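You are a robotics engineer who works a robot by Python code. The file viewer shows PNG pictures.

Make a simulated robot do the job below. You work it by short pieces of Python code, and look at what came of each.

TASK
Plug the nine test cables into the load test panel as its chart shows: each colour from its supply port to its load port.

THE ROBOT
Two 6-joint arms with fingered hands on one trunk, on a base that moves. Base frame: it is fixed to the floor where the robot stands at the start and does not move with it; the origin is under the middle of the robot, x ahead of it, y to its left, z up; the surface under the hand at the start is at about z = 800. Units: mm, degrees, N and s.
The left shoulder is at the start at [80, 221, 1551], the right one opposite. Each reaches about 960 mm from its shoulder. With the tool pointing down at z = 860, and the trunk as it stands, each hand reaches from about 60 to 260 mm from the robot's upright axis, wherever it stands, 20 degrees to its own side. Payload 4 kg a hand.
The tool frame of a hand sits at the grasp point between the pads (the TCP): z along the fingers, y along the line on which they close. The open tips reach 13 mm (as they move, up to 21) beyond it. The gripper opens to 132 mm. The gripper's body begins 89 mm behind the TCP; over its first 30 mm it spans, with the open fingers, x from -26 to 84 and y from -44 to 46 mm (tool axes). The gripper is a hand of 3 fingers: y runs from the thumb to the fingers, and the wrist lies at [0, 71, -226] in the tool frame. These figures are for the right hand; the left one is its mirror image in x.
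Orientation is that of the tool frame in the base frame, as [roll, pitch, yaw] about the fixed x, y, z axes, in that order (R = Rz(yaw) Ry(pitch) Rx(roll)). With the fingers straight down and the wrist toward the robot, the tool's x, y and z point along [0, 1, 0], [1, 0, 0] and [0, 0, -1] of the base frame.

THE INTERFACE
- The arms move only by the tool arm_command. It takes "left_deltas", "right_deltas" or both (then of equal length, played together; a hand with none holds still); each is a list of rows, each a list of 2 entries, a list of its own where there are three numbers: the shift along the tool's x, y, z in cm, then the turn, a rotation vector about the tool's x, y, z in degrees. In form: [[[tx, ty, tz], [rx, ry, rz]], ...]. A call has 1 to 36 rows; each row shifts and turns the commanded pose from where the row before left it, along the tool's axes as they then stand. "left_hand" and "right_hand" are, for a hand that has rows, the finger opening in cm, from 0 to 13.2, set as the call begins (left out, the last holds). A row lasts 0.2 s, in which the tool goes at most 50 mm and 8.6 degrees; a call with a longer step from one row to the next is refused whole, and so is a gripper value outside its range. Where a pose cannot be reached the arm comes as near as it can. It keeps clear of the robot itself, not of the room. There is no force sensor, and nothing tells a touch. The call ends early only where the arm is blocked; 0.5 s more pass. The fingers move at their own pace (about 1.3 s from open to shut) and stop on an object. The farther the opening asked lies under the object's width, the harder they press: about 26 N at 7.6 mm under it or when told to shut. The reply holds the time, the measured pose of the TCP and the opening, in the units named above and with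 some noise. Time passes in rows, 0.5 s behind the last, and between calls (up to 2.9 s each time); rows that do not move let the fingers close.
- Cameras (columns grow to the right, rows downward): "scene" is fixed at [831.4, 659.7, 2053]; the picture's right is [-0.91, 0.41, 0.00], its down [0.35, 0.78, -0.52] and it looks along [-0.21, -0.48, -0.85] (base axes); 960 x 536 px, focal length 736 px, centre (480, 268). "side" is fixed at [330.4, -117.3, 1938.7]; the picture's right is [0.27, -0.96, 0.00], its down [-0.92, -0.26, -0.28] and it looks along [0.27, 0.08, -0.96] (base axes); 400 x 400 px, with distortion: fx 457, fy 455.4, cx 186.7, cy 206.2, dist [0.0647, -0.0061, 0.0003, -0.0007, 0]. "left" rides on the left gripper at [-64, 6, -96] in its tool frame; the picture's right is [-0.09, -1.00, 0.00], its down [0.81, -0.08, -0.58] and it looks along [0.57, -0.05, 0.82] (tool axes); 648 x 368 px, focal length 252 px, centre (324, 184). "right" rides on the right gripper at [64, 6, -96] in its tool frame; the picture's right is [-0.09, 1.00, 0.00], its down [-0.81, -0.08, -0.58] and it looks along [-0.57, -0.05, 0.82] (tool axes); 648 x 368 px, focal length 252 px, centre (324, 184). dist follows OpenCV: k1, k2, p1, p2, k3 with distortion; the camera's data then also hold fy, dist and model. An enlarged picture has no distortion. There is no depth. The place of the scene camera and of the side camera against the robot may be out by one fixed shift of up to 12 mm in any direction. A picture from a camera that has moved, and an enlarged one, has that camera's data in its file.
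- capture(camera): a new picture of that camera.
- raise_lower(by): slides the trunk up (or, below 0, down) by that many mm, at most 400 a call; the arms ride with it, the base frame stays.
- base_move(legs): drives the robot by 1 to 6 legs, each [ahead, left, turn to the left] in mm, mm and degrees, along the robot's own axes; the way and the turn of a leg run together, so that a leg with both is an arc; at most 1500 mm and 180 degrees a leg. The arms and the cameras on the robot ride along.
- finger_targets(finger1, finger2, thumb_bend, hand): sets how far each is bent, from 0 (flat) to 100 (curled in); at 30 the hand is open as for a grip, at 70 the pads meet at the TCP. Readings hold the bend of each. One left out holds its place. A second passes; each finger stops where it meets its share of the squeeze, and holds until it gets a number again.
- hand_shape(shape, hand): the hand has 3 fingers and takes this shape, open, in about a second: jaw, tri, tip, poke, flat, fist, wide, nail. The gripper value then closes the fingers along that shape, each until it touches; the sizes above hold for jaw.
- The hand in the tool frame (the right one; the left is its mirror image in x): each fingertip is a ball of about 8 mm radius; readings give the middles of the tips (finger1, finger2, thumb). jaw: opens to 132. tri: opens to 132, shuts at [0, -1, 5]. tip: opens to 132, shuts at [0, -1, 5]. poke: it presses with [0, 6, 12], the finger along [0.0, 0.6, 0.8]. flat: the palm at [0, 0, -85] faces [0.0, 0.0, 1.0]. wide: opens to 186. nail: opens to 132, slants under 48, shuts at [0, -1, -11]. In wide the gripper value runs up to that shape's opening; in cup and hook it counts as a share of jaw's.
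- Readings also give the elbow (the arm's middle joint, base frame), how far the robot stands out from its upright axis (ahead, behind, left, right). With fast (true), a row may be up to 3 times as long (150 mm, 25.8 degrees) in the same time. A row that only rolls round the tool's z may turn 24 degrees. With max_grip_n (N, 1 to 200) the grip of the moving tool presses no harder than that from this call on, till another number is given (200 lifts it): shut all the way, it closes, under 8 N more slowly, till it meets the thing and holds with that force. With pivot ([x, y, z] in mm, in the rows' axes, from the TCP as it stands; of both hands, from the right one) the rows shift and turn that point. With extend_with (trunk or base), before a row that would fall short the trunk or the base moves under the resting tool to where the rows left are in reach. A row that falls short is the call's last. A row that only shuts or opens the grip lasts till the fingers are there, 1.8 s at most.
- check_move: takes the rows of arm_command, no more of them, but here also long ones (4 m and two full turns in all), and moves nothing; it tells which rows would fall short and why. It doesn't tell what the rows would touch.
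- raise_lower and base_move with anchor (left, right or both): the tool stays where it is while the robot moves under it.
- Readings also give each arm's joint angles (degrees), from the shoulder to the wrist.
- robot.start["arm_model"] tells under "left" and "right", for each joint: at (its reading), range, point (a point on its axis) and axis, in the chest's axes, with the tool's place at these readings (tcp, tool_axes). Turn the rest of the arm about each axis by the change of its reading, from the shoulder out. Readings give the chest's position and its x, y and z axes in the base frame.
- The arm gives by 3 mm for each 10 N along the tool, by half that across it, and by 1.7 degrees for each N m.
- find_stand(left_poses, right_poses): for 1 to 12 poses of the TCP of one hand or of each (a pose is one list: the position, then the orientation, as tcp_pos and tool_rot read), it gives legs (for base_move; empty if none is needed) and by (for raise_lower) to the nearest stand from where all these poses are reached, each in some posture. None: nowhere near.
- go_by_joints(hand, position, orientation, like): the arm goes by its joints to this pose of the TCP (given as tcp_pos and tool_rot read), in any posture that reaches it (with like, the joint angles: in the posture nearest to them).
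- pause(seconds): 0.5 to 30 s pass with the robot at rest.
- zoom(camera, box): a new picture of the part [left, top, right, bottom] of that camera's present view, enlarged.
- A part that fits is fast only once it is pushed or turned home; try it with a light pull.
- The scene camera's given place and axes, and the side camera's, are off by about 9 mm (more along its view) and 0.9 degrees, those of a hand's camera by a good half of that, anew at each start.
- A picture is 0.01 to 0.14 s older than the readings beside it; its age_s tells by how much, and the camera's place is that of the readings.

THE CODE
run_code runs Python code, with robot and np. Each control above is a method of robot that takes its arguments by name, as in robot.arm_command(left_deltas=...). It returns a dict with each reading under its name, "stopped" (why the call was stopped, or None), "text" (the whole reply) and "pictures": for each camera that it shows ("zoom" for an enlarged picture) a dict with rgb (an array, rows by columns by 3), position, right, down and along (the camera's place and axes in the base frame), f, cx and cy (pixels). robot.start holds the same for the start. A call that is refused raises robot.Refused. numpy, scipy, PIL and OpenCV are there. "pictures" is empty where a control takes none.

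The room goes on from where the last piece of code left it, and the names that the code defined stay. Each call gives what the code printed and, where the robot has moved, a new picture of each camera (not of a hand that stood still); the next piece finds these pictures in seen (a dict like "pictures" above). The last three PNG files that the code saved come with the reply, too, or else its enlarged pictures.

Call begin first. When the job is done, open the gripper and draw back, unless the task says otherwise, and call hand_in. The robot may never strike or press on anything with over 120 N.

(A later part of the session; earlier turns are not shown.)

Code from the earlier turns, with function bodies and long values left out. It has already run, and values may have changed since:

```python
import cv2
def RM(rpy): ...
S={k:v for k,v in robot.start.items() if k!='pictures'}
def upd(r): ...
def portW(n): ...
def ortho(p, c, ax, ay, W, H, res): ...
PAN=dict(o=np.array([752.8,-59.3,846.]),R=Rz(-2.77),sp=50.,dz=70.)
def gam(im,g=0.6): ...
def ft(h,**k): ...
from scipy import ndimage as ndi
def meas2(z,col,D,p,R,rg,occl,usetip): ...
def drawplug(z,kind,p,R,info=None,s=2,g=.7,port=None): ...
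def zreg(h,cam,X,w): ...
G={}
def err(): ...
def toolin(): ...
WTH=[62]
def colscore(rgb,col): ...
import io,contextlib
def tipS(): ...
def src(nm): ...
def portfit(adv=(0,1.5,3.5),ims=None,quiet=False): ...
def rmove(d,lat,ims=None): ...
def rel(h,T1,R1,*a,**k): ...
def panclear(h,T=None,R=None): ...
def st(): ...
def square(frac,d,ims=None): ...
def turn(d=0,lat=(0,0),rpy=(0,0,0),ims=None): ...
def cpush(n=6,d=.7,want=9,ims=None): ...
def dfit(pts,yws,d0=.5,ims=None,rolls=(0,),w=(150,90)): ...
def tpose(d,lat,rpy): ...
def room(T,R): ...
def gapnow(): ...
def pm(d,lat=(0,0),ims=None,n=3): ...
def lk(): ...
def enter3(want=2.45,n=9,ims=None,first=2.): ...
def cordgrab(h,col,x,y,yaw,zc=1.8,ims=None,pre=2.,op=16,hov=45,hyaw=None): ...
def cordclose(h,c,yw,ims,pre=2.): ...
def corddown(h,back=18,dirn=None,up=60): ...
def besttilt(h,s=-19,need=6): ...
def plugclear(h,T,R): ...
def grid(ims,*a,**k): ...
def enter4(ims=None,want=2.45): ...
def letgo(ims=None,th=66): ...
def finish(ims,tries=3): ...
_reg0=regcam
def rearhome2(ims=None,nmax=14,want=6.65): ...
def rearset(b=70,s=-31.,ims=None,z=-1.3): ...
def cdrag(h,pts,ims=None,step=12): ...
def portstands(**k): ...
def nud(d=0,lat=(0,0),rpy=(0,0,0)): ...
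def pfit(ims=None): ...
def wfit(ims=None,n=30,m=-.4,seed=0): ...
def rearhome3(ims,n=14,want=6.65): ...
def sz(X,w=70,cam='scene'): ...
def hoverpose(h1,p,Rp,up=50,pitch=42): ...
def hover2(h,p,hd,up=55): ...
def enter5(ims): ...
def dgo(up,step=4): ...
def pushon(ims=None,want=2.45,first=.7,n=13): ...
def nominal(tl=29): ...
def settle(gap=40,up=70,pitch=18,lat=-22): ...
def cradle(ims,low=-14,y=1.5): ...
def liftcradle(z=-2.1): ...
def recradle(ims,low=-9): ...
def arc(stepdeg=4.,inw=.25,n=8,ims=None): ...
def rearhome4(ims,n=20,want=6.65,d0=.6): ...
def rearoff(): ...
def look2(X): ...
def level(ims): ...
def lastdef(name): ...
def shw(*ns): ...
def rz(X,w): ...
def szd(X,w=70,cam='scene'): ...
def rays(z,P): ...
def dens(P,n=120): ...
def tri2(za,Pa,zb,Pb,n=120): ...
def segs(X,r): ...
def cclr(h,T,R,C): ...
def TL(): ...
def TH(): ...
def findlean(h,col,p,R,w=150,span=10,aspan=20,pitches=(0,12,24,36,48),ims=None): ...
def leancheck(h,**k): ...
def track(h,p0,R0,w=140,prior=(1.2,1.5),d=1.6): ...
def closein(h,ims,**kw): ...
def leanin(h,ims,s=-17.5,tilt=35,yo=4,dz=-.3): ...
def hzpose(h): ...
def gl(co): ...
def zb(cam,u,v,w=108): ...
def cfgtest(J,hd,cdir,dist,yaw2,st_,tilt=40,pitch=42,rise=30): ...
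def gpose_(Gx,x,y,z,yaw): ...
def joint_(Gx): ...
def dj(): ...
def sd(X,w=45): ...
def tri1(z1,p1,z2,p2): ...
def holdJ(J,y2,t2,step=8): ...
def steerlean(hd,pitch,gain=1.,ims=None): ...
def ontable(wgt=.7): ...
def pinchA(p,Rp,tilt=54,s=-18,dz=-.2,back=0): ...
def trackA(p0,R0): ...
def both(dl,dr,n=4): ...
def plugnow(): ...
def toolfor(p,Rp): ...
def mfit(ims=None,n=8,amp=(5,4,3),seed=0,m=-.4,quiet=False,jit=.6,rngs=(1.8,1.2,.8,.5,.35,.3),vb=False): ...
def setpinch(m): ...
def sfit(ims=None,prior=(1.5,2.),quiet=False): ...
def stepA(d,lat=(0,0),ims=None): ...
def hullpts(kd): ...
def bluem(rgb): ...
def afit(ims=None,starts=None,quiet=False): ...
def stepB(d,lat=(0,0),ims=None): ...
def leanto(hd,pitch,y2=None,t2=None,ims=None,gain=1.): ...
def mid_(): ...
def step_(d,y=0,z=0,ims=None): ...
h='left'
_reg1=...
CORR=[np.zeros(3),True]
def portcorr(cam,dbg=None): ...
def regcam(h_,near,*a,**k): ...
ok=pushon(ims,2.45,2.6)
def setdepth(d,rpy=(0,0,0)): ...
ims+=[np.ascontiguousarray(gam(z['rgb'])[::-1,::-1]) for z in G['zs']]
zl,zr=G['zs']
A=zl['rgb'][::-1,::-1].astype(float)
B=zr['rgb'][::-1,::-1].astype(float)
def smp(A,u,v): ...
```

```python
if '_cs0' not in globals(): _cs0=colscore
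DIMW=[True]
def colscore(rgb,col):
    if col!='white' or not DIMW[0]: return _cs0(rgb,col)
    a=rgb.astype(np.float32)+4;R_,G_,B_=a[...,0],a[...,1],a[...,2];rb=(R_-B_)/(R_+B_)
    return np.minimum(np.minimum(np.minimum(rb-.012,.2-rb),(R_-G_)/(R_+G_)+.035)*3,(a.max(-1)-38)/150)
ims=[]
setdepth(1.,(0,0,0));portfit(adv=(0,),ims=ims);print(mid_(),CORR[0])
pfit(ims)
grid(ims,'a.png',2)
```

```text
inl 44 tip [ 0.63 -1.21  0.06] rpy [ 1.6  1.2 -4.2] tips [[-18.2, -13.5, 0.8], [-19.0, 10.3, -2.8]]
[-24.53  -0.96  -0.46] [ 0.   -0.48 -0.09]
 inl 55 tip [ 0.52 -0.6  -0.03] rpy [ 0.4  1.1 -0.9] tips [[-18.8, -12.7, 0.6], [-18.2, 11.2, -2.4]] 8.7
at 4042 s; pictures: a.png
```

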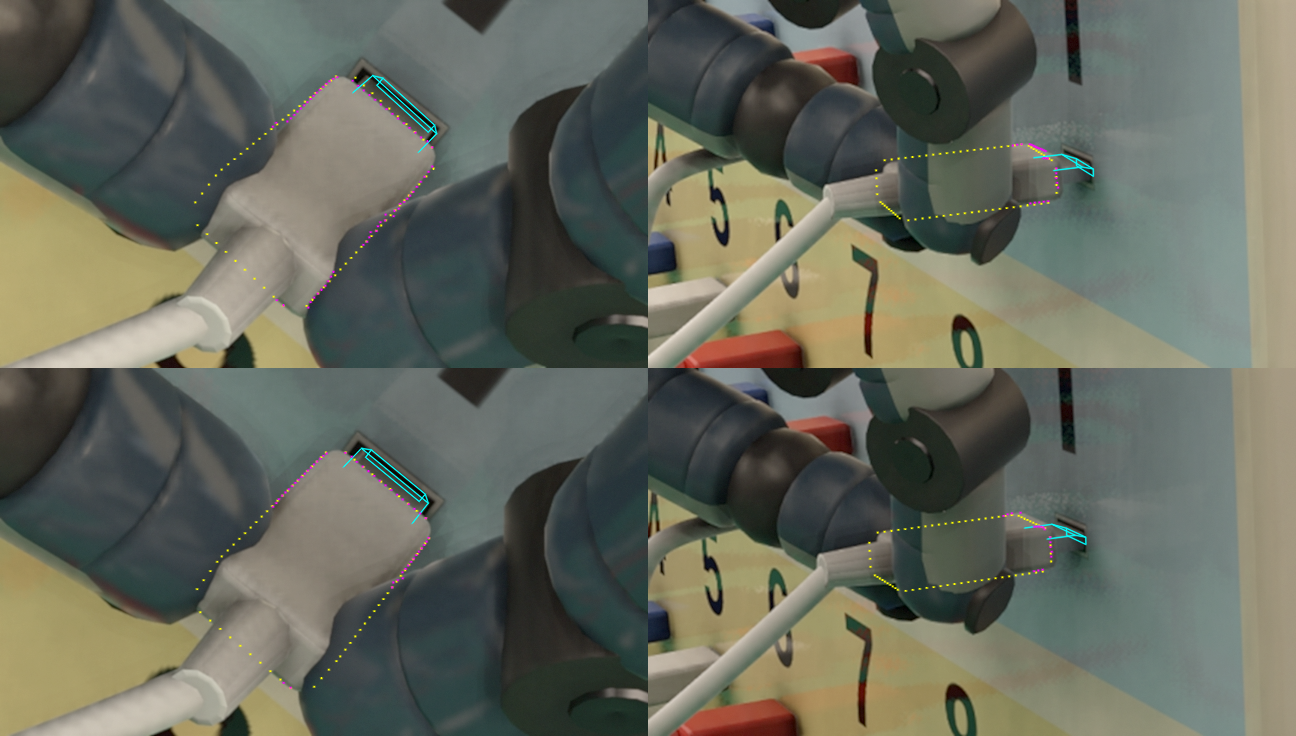

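```python
dbg=[];cam=_reg1('left',portW('I'));print(portcorr(cam,dbg));_reg0('left',portW('I'),verbose=True);_reg0('right',portW('I'),verbose=True)
im=gam(dbg[0]);print(im.shape)
g=dbg[0].astype(float).mean(2);print(np.round(g[:110,150:250].mean(1)[::3]))
z=zreg('right',regcam('right',portW('I')),portW('I')-PAN['R'][:,0]*5,36);b=drawplug(z,'C',G['p'],G['R'],None,s=1,port='I')
grid([cv2.resize(im,(648,368)),b],'a.png',2)
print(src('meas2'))
```

```text
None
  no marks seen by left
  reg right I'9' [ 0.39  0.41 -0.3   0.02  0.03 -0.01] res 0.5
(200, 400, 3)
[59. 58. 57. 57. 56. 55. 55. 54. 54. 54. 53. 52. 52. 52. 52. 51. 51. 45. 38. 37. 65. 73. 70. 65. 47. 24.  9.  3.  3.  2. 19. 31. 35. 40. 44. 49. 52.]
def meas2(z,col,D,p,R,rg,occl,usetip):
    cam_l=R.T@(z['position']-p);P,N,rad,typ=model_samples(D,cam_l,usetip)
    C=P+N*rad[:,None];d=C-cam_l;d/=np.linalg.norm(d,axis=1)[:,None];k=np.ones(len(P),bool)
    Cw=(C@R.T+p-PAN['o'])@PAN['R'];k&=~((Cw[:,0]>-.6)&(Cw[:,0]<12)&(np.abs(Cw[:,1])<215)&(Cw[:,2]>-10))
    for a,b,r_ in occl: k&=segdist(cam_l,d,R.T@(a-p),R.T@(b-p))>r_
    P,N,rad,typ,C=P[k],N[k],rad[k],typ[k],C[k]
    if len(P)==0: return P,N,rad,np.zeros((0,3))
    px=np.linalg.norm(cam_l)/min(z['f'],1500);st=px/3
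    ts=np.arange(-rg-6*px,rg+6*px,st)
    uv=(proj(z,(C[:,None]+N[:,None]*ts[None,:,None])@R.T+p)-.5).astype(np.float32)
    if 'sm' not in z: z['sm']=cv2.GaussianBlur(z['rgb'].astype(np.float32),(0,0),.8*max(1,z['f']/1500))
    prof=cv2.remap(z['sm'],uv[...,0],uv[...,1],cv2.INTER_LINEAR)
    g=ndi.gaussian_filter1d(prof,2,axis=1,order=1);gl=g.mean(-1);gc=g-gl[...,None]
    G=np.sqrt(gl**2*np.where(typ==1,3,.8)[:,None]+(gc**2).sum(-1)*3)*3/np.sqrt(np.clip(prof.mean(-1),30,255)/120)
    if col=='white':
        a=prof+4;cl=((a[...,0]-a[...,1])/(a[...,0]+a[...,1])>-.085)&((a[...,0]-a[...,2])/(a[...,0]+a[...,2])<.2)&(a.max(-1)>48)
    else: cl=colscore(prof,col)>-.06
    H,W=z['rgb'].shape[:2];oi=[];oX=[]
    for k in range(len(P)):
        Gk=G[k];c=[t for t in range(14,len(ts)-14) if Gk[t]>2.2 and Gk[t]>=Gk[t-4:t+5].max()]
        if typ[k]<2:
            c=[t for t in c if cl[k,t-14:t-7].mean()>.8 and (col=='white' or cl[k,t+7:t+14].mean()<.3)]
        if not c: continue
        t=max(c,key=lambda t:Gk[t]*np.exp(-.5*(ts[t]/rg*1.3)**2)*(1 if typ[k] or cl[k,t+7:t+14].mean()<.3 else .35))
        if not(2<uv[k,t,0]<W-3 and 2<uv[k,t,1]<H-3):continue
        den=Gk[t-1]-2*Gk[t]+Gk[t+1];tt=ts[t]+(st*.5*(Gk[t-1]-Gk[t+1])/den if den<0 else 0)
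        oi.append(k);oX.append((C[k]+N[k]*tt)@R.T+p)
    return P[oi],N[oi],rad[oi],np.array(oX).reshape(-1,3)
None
at 4042 s; pictures: a.png
```

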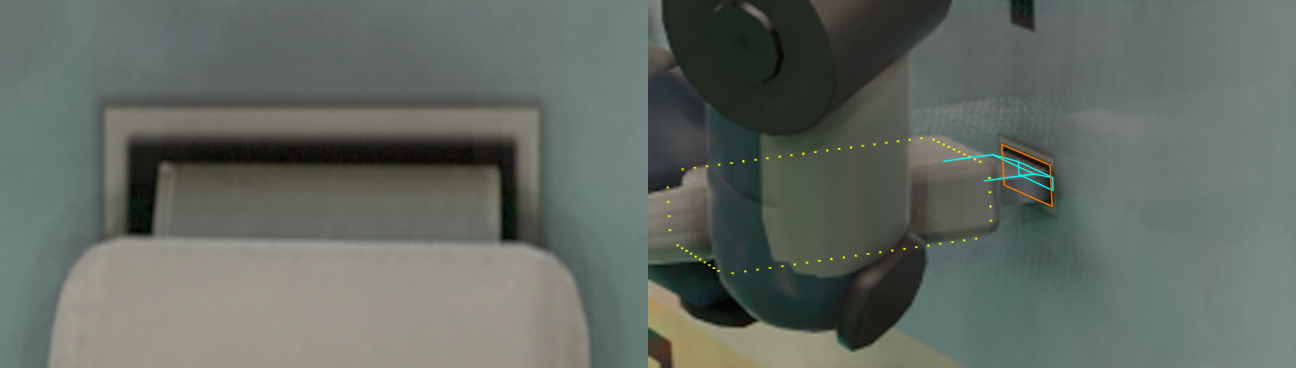

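```python
def portcorr(cam,dbg=None):
    X0=portW('I');z=zreg('left',cam,X0,50);res=.04
    im,X=ortho(z,X0,-PAN['R'][:,1],-PAN['R'][:,2],16,8,res);g=cv2.GaussianBlur(im.astype(np.float32).mean(2),(0,0),1.2)
    if dbg is not None: dbg.append(im)
    pr=g[:,150:250].mean(1);dark=np.nonzero(pr[15:105]<.25*np.median(pr[:15]))[0]
    if not len(dark): return None
    t0=dark[0]+15;gr=np.gradient(pr);top=t0-8+int(np.argmin(gr[t0-8:t0+2]))
    row=g[top+4:top+8].mean(0);m=row<.45*pr[top-8];lab,n=ndi.label(m)
    if not m[200]: return None
    c=np.nonzero(lab==lab[200])[0];l,r=c[0],c[-1]
    if not 8.9<(r-l+1)*res<10.: return None
    e=PAN['R'].T@((X[top,l]+X[top,r])/2-X0)-[0,0,1.73]
    return np.array([0,-e[1],-e[2]]),(r-l+1)*res
print(portcorr(_reg1('left',portW('I'))))
b=io.StringIO()
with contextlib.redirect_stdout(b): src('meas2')
t=b.getvalue();_m2=meas2
old="cl=((a[...,0]-a[...,1])/(a[...,0]+a[...,1])>-.085)&((a[...,0]-a[...,2])/(a[...,0]+a[...,2])<.2)&(a.max(-1)>48)"
assert old in t
t=t.replace(old,old+"\n        if DIMW[0]: cl=colscore(prof,'white')>0")
exec(t)
ims=[]
setdepth(1.,(0,0,0));portfit(adv=(0,),ims=ims);print(mid_(),CORR[0])
pfit(ims)
grid(ims,'a.png',2)
```

```text
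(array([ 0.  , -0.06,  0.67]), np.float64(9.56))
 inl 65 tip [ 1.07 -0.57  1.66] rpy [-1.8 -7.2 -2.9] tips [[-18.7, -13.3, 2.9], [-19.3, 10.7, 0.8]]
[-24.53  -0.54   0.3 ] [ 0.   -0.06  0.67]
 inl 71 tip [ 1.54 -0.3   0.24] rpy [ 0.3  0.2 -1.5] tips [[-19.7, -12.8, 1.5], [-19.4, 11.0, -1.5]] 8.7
at 4042 s; pictures: a.png
```

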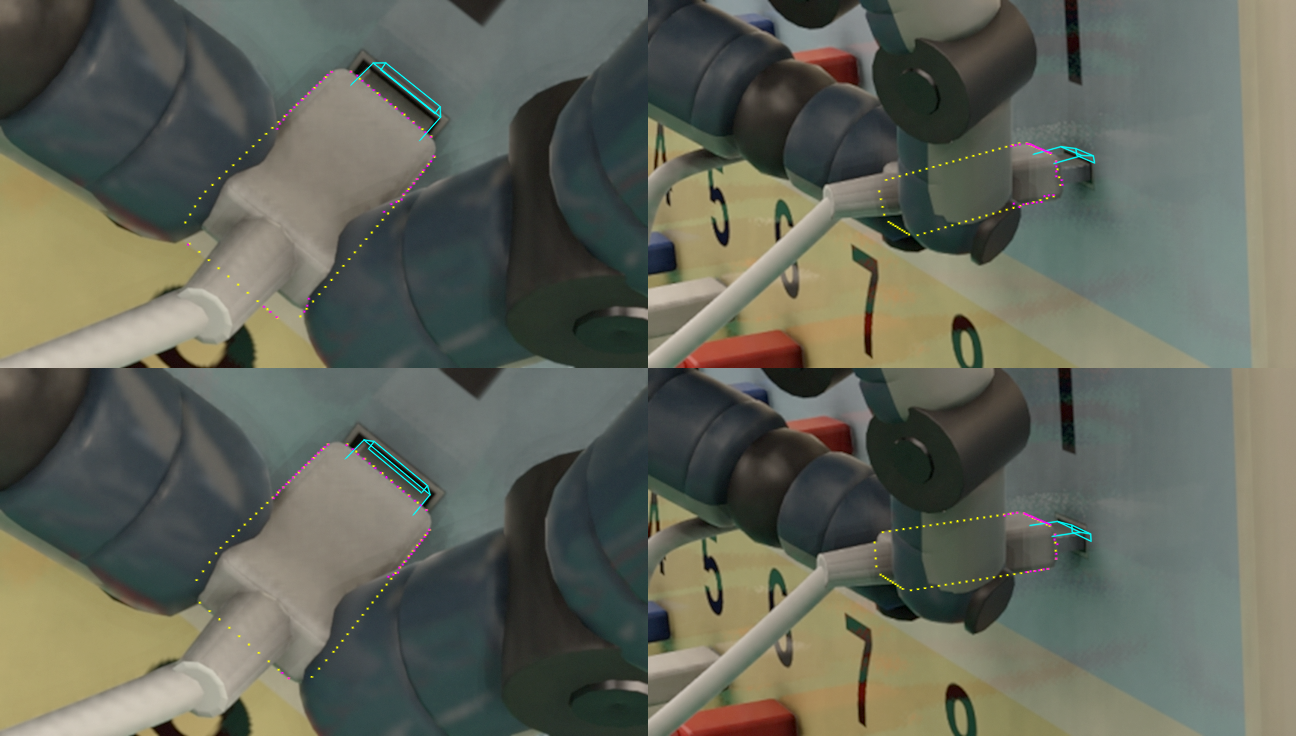

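```python
ims=[]
print('over',G['cum']-(toolin()-G['t0'])[0])
e,a=err()
for k in range(4):
    e,a=step_(.5,np.clip(a[2]*.1,-.25,.25)*(abs(a[2])>1.2),np.clip(-a[1]*.1,-.3,.3)*(abs(a[1])>1.5))
    t=tipS().mean(0)
    if e[0]>3.3 or np.abs(a[1:]).max()>5.5 or abs(t[2])>2.3 or S['left_grip_width']<7.3 or t[0]>-13 or G['over']>5 or G['inf']['inl']<35: break
print(panclear(h),CORR[0])
ims+=[drawplug(z,'C',G['p'],G['R'],G['inf'],s=1) for z in G['zs']]
grid(ims,'a.png',2)
```

```text
over 3.705530852866845
 cum 7.1 over 3.1 tip [ 1.69 -0.26  0.17] rpy [-0.4 -0.9 -0.3] pinch [-18.6  -0.8  -0.8] mid [-23.4  -0.9  -1. ] [66.0, 100.0, 75.0] 8.7 inl 71
 cum 7.6 over 3.4 tip [ 1.72 -0.27  0.15] rpy [-0.2 -0.5 -0.8] pinch [-18.5  -0.8  -0.9] mid [-23.3  -0.7  -1. ] [66.0, 100.0, 75.0] 8.7 inl 71
 cum 8.1 over 3.2 tip [ 2.36 -0.23 -0.09] rpy [ 0.3  0.8 -0.7] pinch [-18.4  -0.8  -1.3] mid [-22.5  -0.7  -1. ] [66.0, 100.0, 75.0] 8.7 inl 65
 cum 8.6 over 3.6 tip [ 2.39 -0.29  0.1 ] rpy [ 0.  -0.4 -0.9] pinch [-18.4  -0.8  -0.9] mid [-22.5  -0.7  -1. ] [66.0, 100.0, 75.0] 8.7 inl 67
(np.float64(9.8), 5) [ 0.   -0.26  0.47]
at 4046 s; pictures: scene, side, a.png
```

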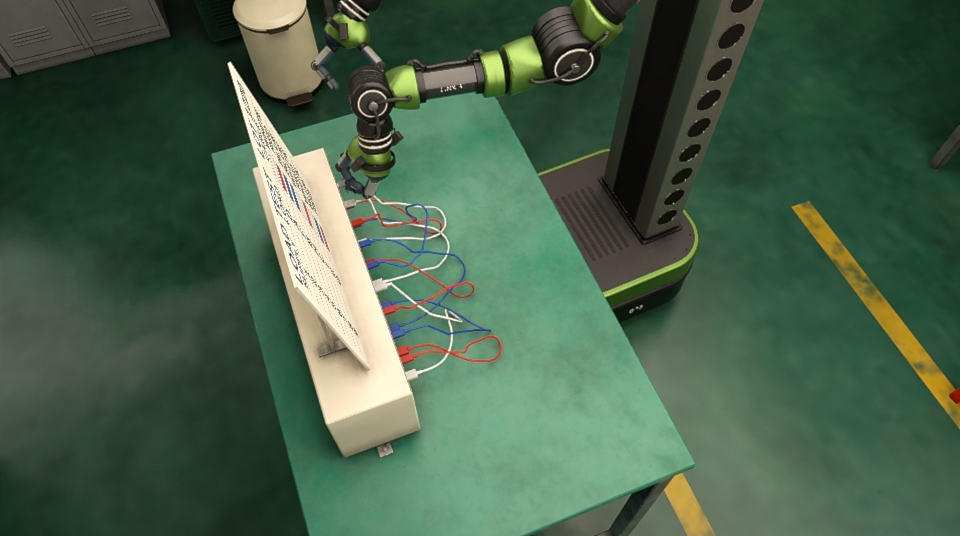

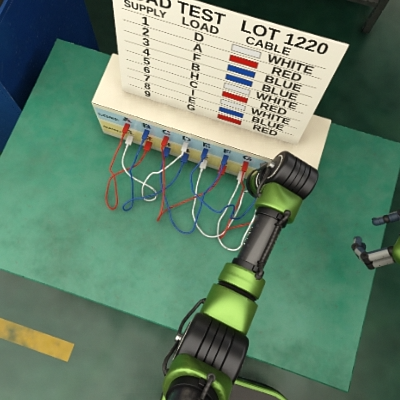

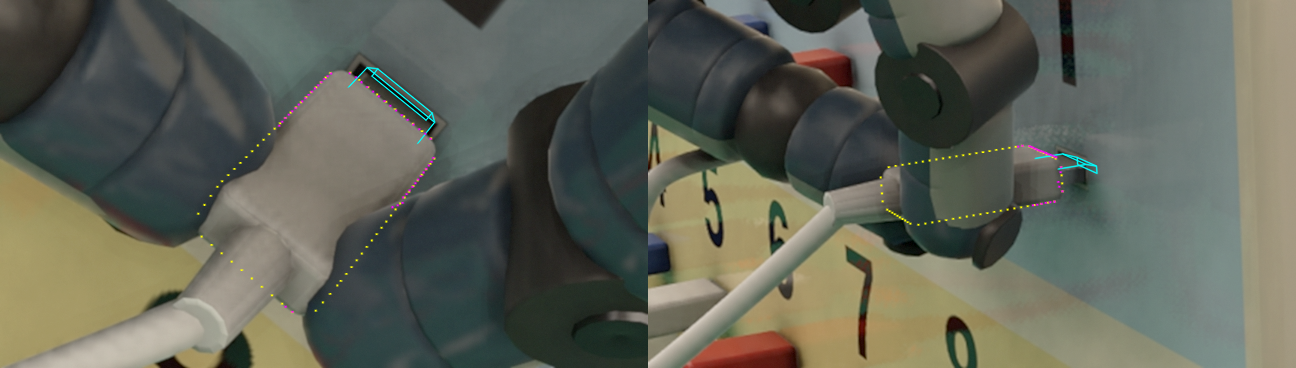

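```python
ims=[]
e,a=err()
for k in range(8):
    e,a=step_(.55,np.clip(a[2]*.1,-.25,.25)*(abs(a[2])>1.2),np.clip(-a[1]*.1,-.3,.3)*(abs(a[1])>1.5))
    t=tipS().mean(0)
    if e[0]>6.6 or np.abs(a[1:]).max()>5 or abs(t[2])>2.3 or S['left_grip_width']<7.3 or t[0]>-14 or G['over']>5.2 or G['inf']['inl']<35 or panclear(h)[0]<2.5: break
print(panclear(h),CORR[0])
ims+=[drawplug(z,'C',G['p'],G['R'],G['inf'],s=1) for z in G['zs']]
grid(ims,'a.png',2)
```

```text
cum 9.2 over 3.8 tip [ 2.65 -0.27  0.13] rpy [-0.1 -0.7 -0.9] pinch [-18.2  -0.8  -0.9] mid [-22.   -0.7  -1.1] [66.0, 100.0, 75.0] 8.7 inl 65
 cum 9.7 over 4.3 tip [ 2.78 -0.29  0.17] rpy [ 0.  -0.9 -1.2] pinch [-18.4  -0.9  -0.7] mid [-22.1  -0.7  -0.9] [66.0, 100.0, 75.0] 8.7 inl 67
 cum 10.3 over 4.4 tip [ 3.25 -0.29  0.12] rpy [-0.  -0.2 -0.9] pinch [-18.3  -0.9  -0.9] mid [-21.6  -0.8  -0.8] [66.0, 100.0, 75.0] 8.9 inl 66
 cum 10.8 over 5.0 tip [ 3.22 -0.33  0.28] rpy [ 0.  -1.1 -1.1] pinch [-18.3  -1.   -0.6] mid [-21.6  -0.8  -0.8] [66.0, 100.0, 75.0] 8.9 inl 67
 cum 11.4 over 5.1 tip [ 2.83 -0.37  0.67] rpy [-1.9 -1.3 -0.9] pinch [-17.6  -0.8  -1.3] mid [-21.2  -0.8  -1.2] [66.0, 100.0, 75.0] 8.9 inl 61
 cum 11.9 over 5.1 tip [ 2.83 -0.2   0.6 ] rpy [-0.8  1.6 -0.2] pinch [-16.9  -0.7  -1.8] mid [-20.6  -0.8  -0.6] [66.0, 100.0, 75.0] 8.9 inl 61
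 cum 12.5 over 5.6 tip [ 3.62 -0.23  0.25] rpy [-0.3  0.9 -0.6] pinch [-17.7  -0.8  -1.2] mid [-20.6  -0.8  -0.5] [66.0, 100.0, 75.0] 8.9 inl 64
(np.float64(7.3), 5) [ 0.   -0.28  0.15]
at 4052 s; pictures: scene, side, a.png
```

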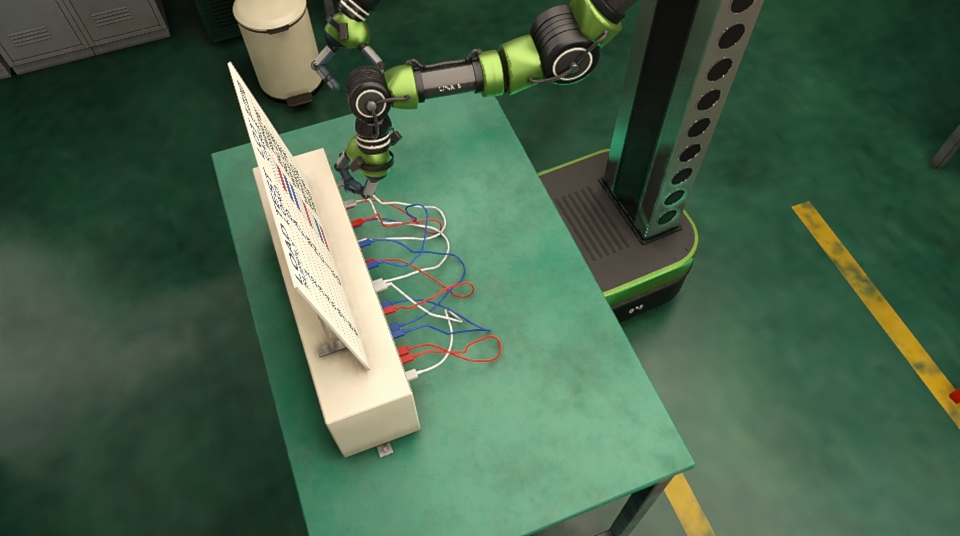

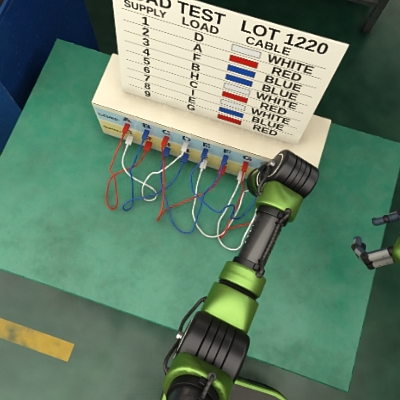

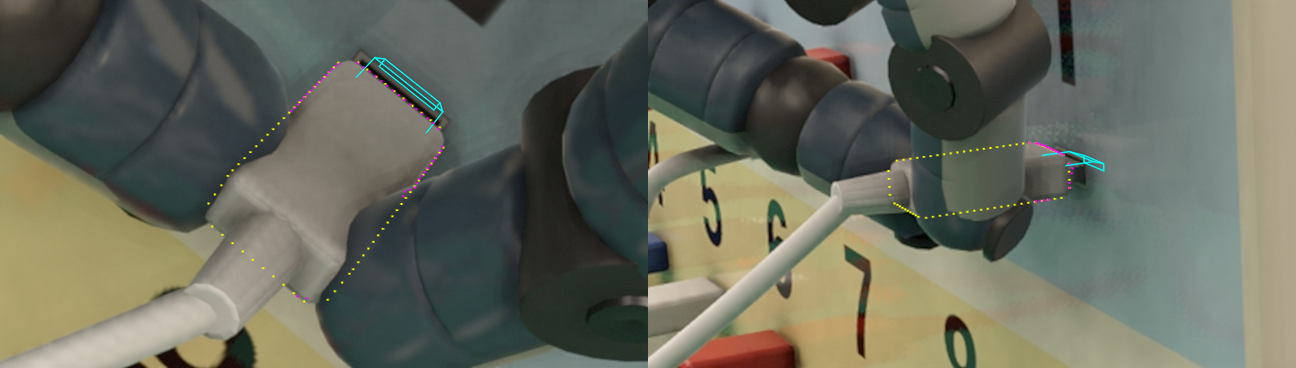

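```python
ims=[]
G['over']=5.0
cradle(ims,low=-2,y=0)
print(err(),mid_(),CORR[0])
grid(ims[-2:],'a.png',2)
```

```text
4 None []
 inl 94 tip [ 3.86 -0.9   0.76] rpy [-5.7 -1.9 -2. ] tips [[-30.7, -11.5, -1.4], [-32.1, 10.5, 0.6]]
 inl 89 tip [ 3.91 -0.88  0.76] rpy [-5.6 -2.  -2. ] tips [[-30.7, -11.5, -1.3], [-32.1, 10.5, 0.6]]
[70.0, 100.0, 70.0] [[-11.8, 8.9, 5.0], [12.1, -22.0, -44.0], [0.1, -9.7, 5.0]] 6.5 fingers
(array([ 3.91, -0.88,  0.76]), array([-5.61, -1.97, -1.99])) [-33.99  -0.11  -0.85] [ 0.   -0.22  0.35]
at 4057 s; pictures: scene, left, side, a.png
```

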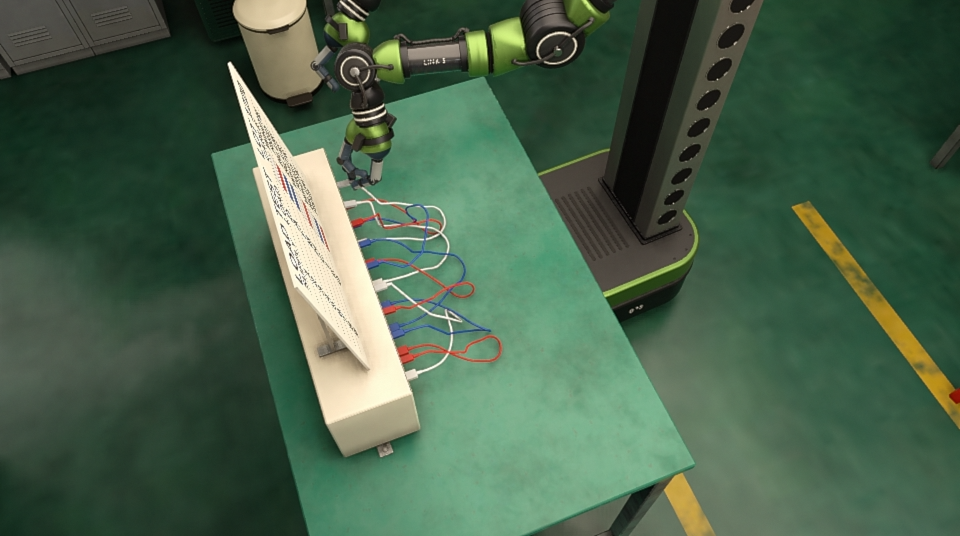

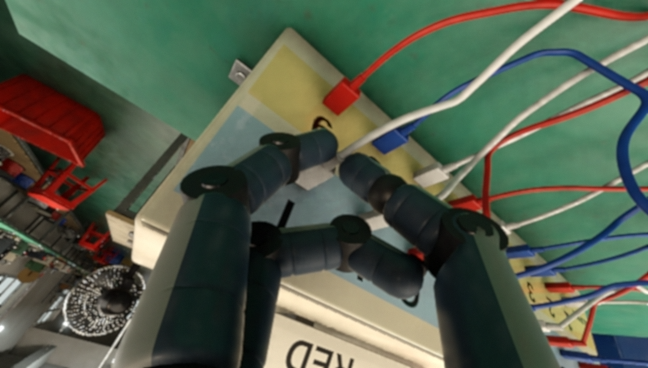

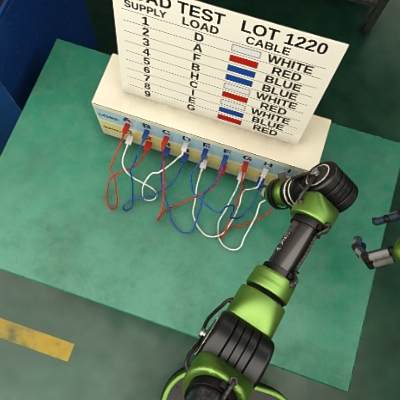

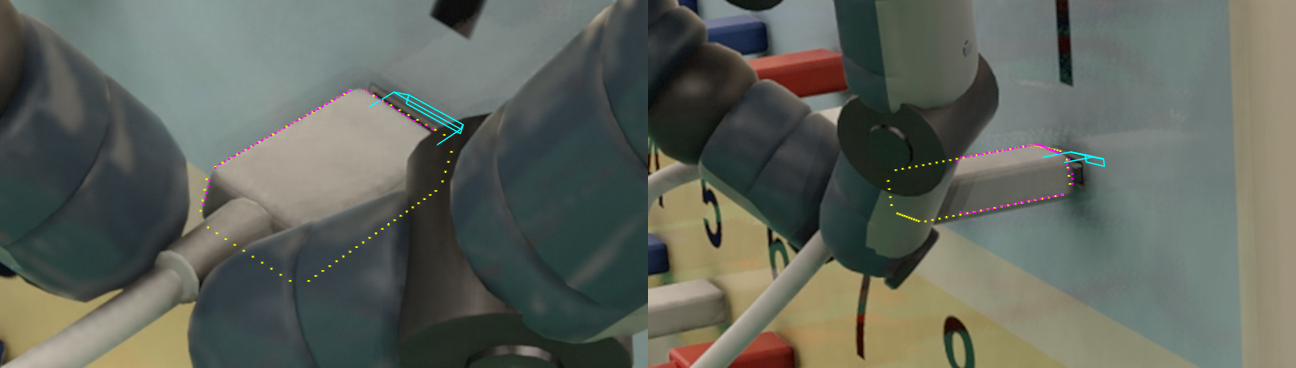

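```python
ims=[]
def colscore(rgb,col):
    if col!='white' or not DIMW[0]: return _cs0(rgb,col)
    a=rgb.astype(np.float32)+4;R_,G_,B_=a[...,0],a[...,1],a[...,2];rb=(R_-B_)/(R_+B_)
    return np.minimum(np.minimum(np.minimum(rb-.0,.2-rb),(R_-G_)/(R_+G_)+.05)*3,(a.max(-1)-26)/150)
setdepth(3.7,(0,-1,0));portfit(adv=(0,),ims=ims);print(mid_(),CORR[0])
G['t0']=toolin();G['cum']=0;G['lat']=np.zeros(2);G['over']=0
ok=rearhome4(ims,n=8);print(ok)
grid(ims,'a.png',2)
```

```text
inl 114 tip [ 5.05 -0.32 -0.3 ] rpy [-0.9 -1.6 -1.7] tips [[-31.9, -12.0, 0.5], [-33.2, 10.0, 0.6]]
[-33.99  -0.11  -0.85] [ 0.   -0.22  0.35]
d 0.6 lat [-0.   0.3] depth 4.47 rpy [-1.  -1.8 -1.7] tips [-31.8  -0.5  -0.1] inl 102 over 0.4 gap 6.4
d 0.6 lat [-0.   0.3] depth 4.24 rpy [-1.1 -1.8 -1.8] tips [-30.1  -0.5  -0.3] inl 107 over -0.4 gap 6.1
d 0.6 lat [-0.   0.3] depth 4.36 rpy [-0.3 -2.5 -0.8] tips [-30.   -0.5   0.9] inl 102 over 0.1 gap 5.6
d 0.6 lat [-0.   0.4] depth 4.65 rpy [-1.2 -2.8 -2.3] tips [-28.7  -0.8   2.2] inl 92 over -0.4 gap 6.2
d 0.6 lat [-0.3  0.4] depth 5.98 rpy [  0.7 -13.7  -6.7] tips [-27.2  -4.6   8.9] inl 81 over -1.7 gap 5.8
False
at 4062 s; pictures: scene, left, side, a.png
```

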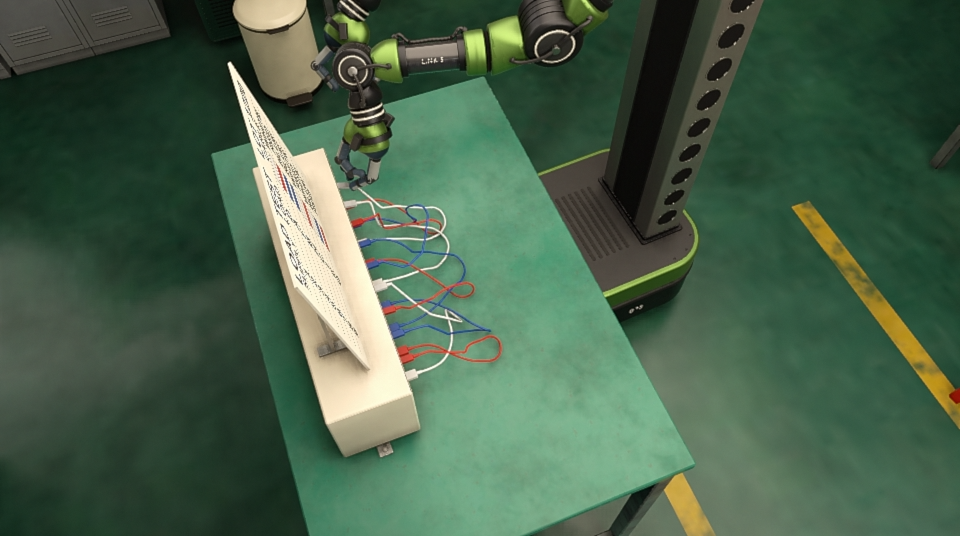

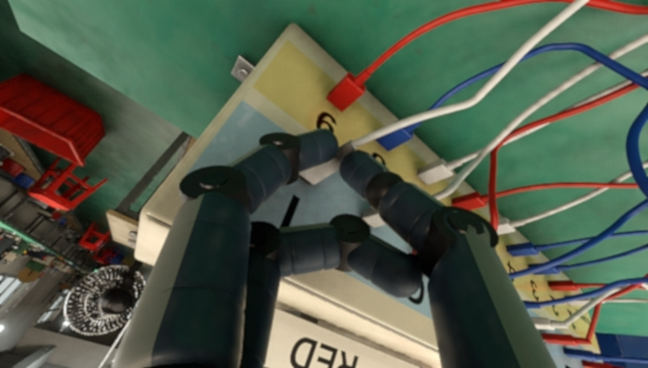

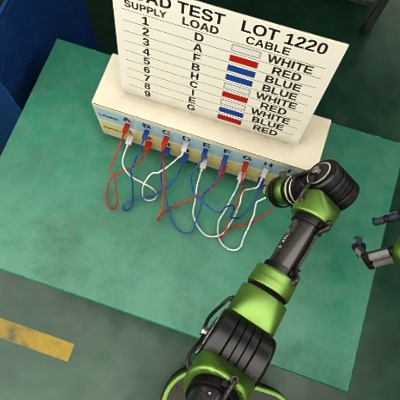

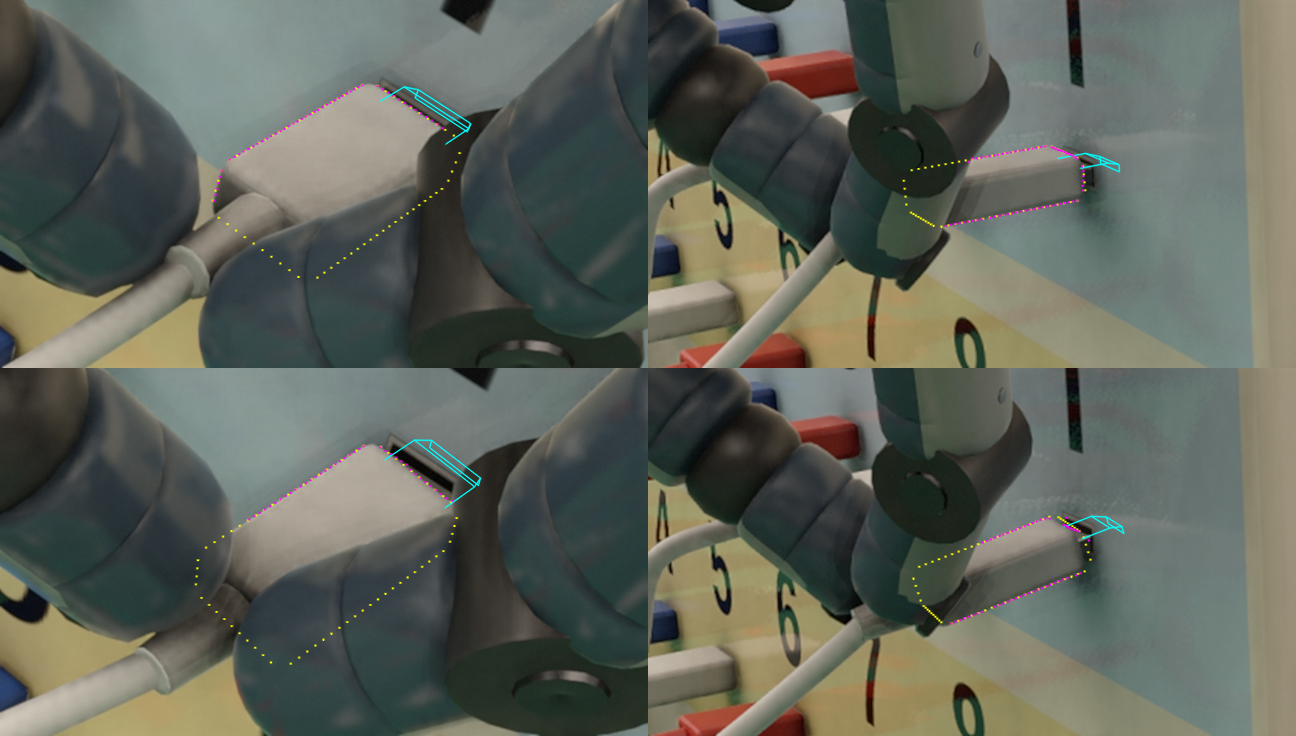

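```python
ims=[]
rel(h,G['T']+PAN['R']@[-2.5,0,1.0],G['RT'],step=1.)
ft(h,finger1=65,thumb_bend=65)
setdepth(4.2,(0,-8,-3));portfit(adv=(0,),ims=ims);print(mid_(),CORR[0])
grid(ims,'a.png',2)
```

```text
inl 105 tip [ 4.93 -0.38  0.3 ] rpy [ 0.7 -6.8 -4.8] tips [[-26.6, -19.3, 7.3], [-37.5, 13.5, 4.0]]
[-34.11  -0.03   1.35] [ 0.   -0.68 -0.09]
at 4064 s; pictures: scene, left, side, a.png
```

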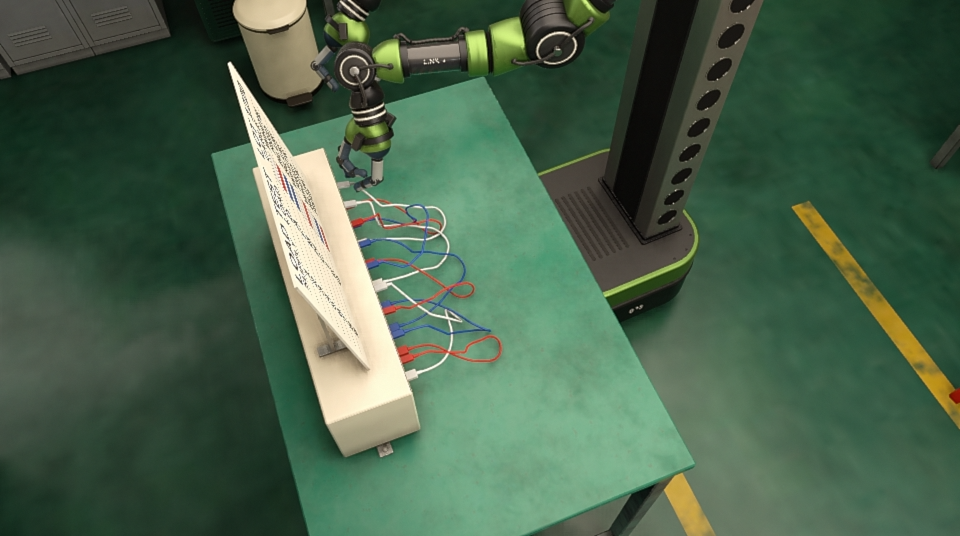

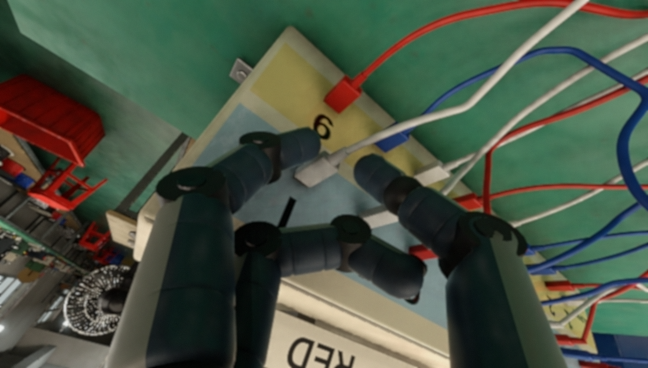

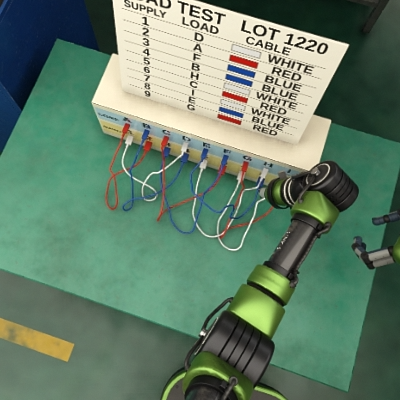

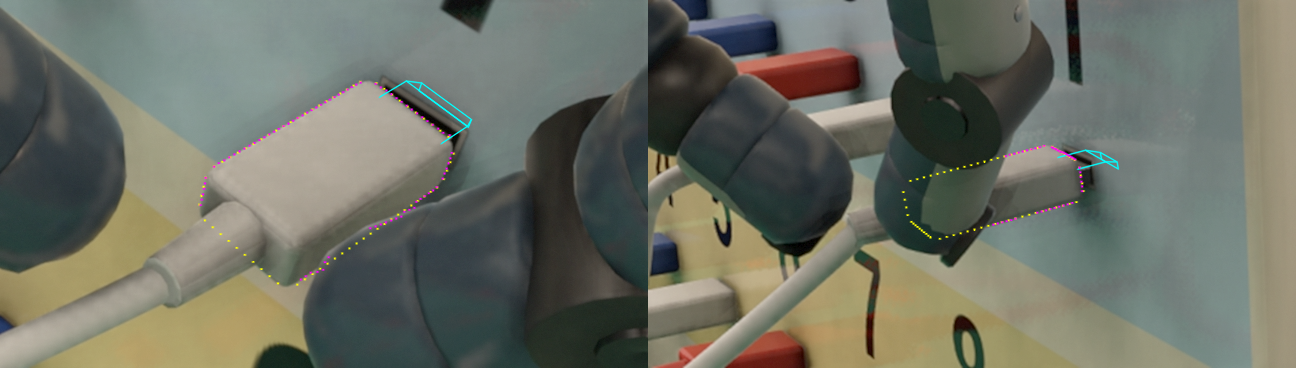

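```python
ims=[]
m=mid_();rel(h,G['T']+PAN['R']@(np.array([-32.6,2.6,-6.2])-m),G['RT'],step=1.5)
portfit(adv=(0,));print(mid_())
ft(h,finger1=70,thumb_bend=70);upd(robot.pause(seconds=.5))
portfit(adv=(0,),ims=ims);print(mid_(),S['left_grip_width'],S['left_bend'])
grid(ims,'a.png',2)
```

```text
inl 110 tip [ 5.21 -0.43  0.23] rpy [-1.7 -7.4 -5.8] tips [[-25.5, -17.8, 0.2], [-37.0, 15.0, -1.5]]
[-32.1    1.98  -5.26]
 inl 98 tip [ 4.93 -0.39  0.35] rpy [ 1.7 -4.2 -2.3] tips [[-29.2, -10.2, -2.2], [-30.5, 10.2, -2.5]]
[-31.11   1.16  -4.65] 5.0 [70.0, 100.0, 70.0]
at 4067 s; pictures: scene, left, side, a.png
```

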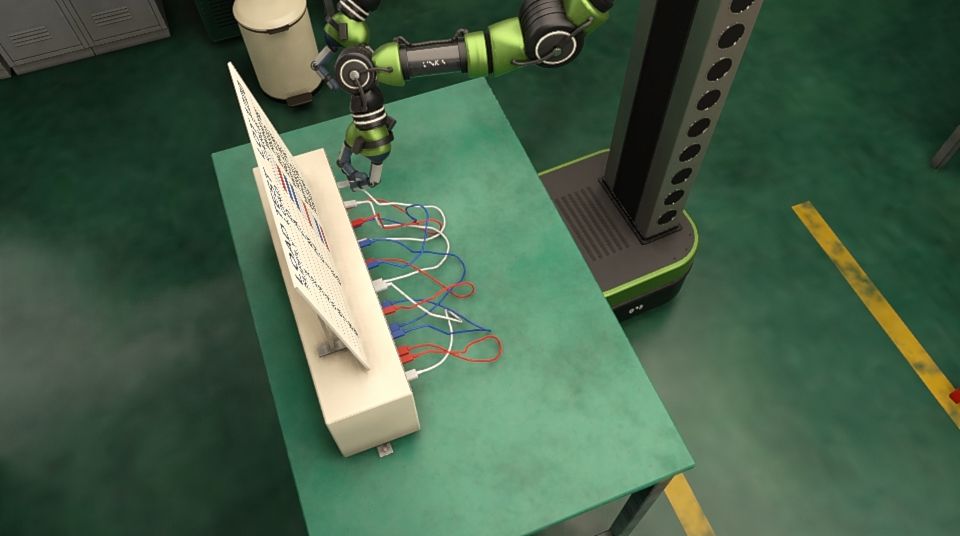

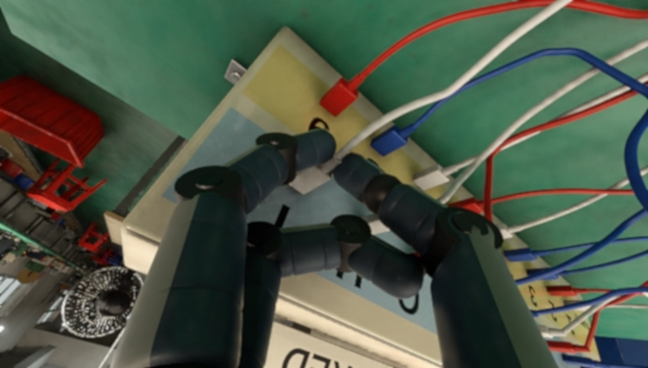

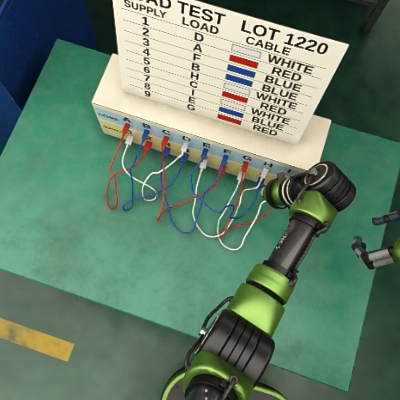

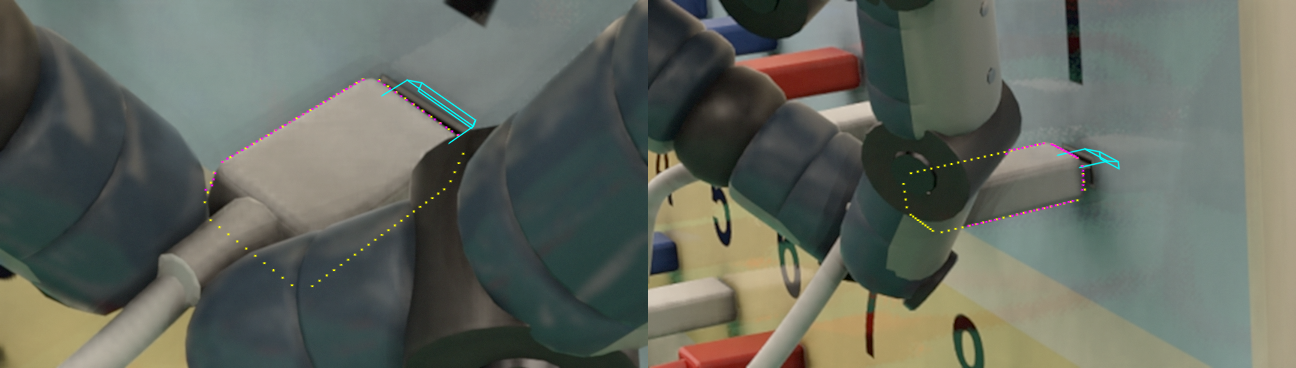

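```python
ims=[]
G['t0']=toolin();G['cum']=0;G['lat']=np.zeros(2);G['over']=0
e,a=rmove(.4,(-.5,1.0));e,a=rmove(.5,(-.4,.7))
for k in range(7):
    t=tipS().mean(0)
    if np.abs(a[1:]).max()>6 or t[2]<-3.4 or t[2]>1.2 or abs(t[1])>3 or G['over']>5.5 or t[0]>-26.5 or (e[0]>6.8 and G['over']>3.2): break
    lat=(np.clip(a[2]*.12,-.4,.4)*(abs(a[2])>1.5),np.clip(-a[1]*.12,-.4,.4)*(abs(a[1])>2)*(t[2]<-.6 or a[1]>0))
    e,a=rmove(.55,lat)
ims+=[drawplug(z,'C',G['p'],G['R'],G['inf'],s=1) for z in G['zs']]
grid(ims,'a.png',2)
```

```text
d 0.4 lat [-0.5  1. ] depth 4.52 rpy [ 1.  -2.2 -2. ] tips [-29.1   0.6  -3.6] inl 93 over 0.1 gap 4.6
d 0.5 lat [-0.4  0.7] depth 4.56 rpy [ 1.1 -2.1 -1.5] tips [-28.8   0.5  -3.5] inl 92 over 0.4 gap 4.6
at 4069 s; pictures: scene, side, a.png
```

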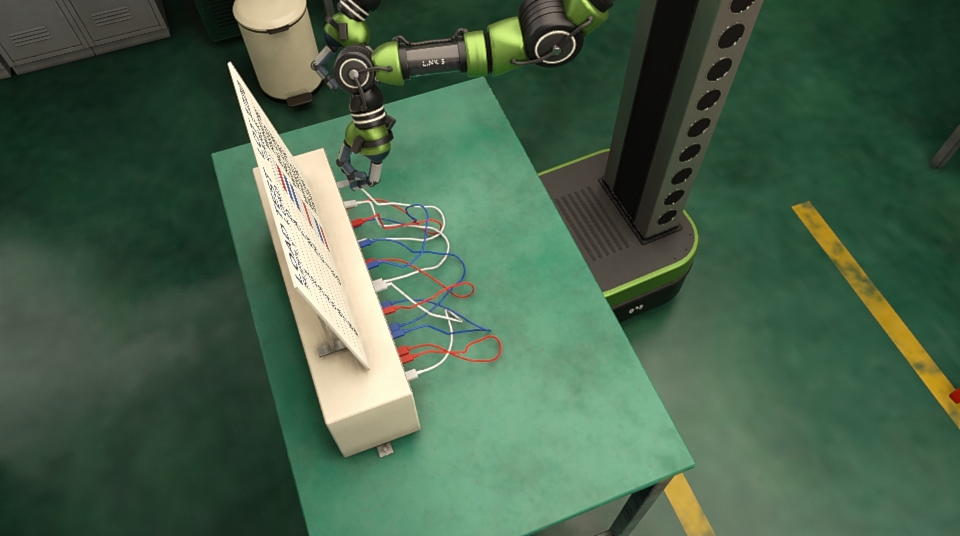

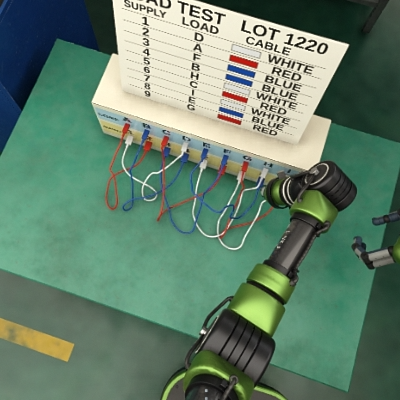

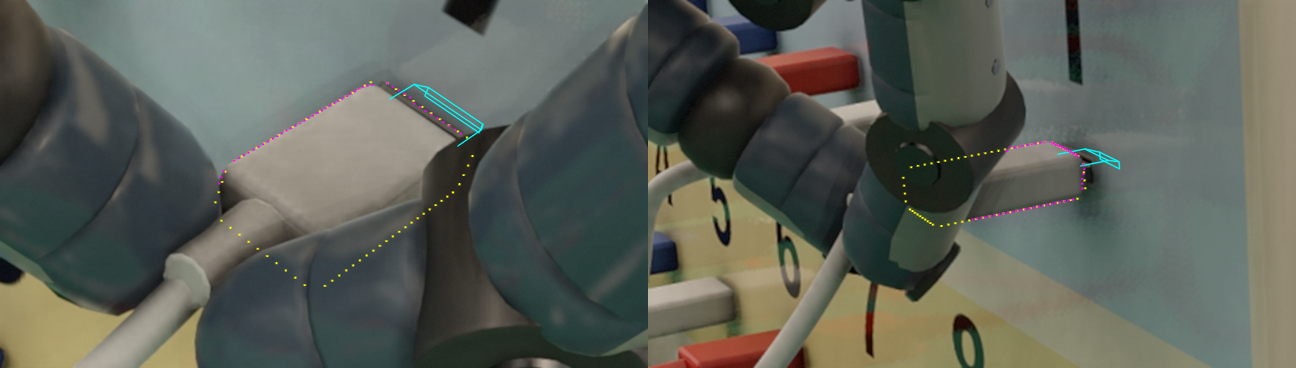

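```python
ims=[]
rel(h,G['T']+PAN['R']@[-1.2,0,0],G['RT'],step=1.)
ft(h,finger1=66,thumb_bend=66)
portfit(adv=(0,));t=tipS().mean(0);print(mid_(),t,CORR[0])
rel(h,G['T']+G['R']@(np.array([-30.6,0.3,-1.2])-t),G['RT'],step=1.)
portfit(adv=(0,));print(mid_(),tipS().mean(0))
ft(h,finger1=70,thumb_bend=70);upd(robot.pause(seconds=.5))
portfit(adv=(0,),ims=ims);print(mid_(),S['left_grip_width'],S['left_bend'],CORR[0])
grid(ims,'a.png',2)
```

```text
inl 92 tip [ 4.67 -0.81  0.03] rpy [-0.9 -1.2 -0.8] tips [[-27.1, -15.3, -2.6], [-34.6, 17.5, -3.8]]
[-32.6    0.75  -3.96] [-30.85   1.07  -3.23] [ 0.   -0.   -0.73]
 inl 92 tip [ 4.48 -0.37 -0.72] rpy [-2.9 -1.  -0.9] tips [[-26.1, -15.7, -2.3], [-34.2, 16.7, -1.7]]
[-32.13   0.62  -3.42] [-30.16   0.53  -2.02]
 inl 93 tip [ 4.69 -1.27  0.44] rpy [ 1.  -0.5 -1.1] tips [[-29.3, -9.7, -3.7], [-29.6, 9.6, -2.1]]
[-31.23  -0.6   -2.81] 5.4 [69.0, 100.0, 70.0] [ 0.   -0.   -0.73]
at 4073 s; pictures: scene, side, a.png
```

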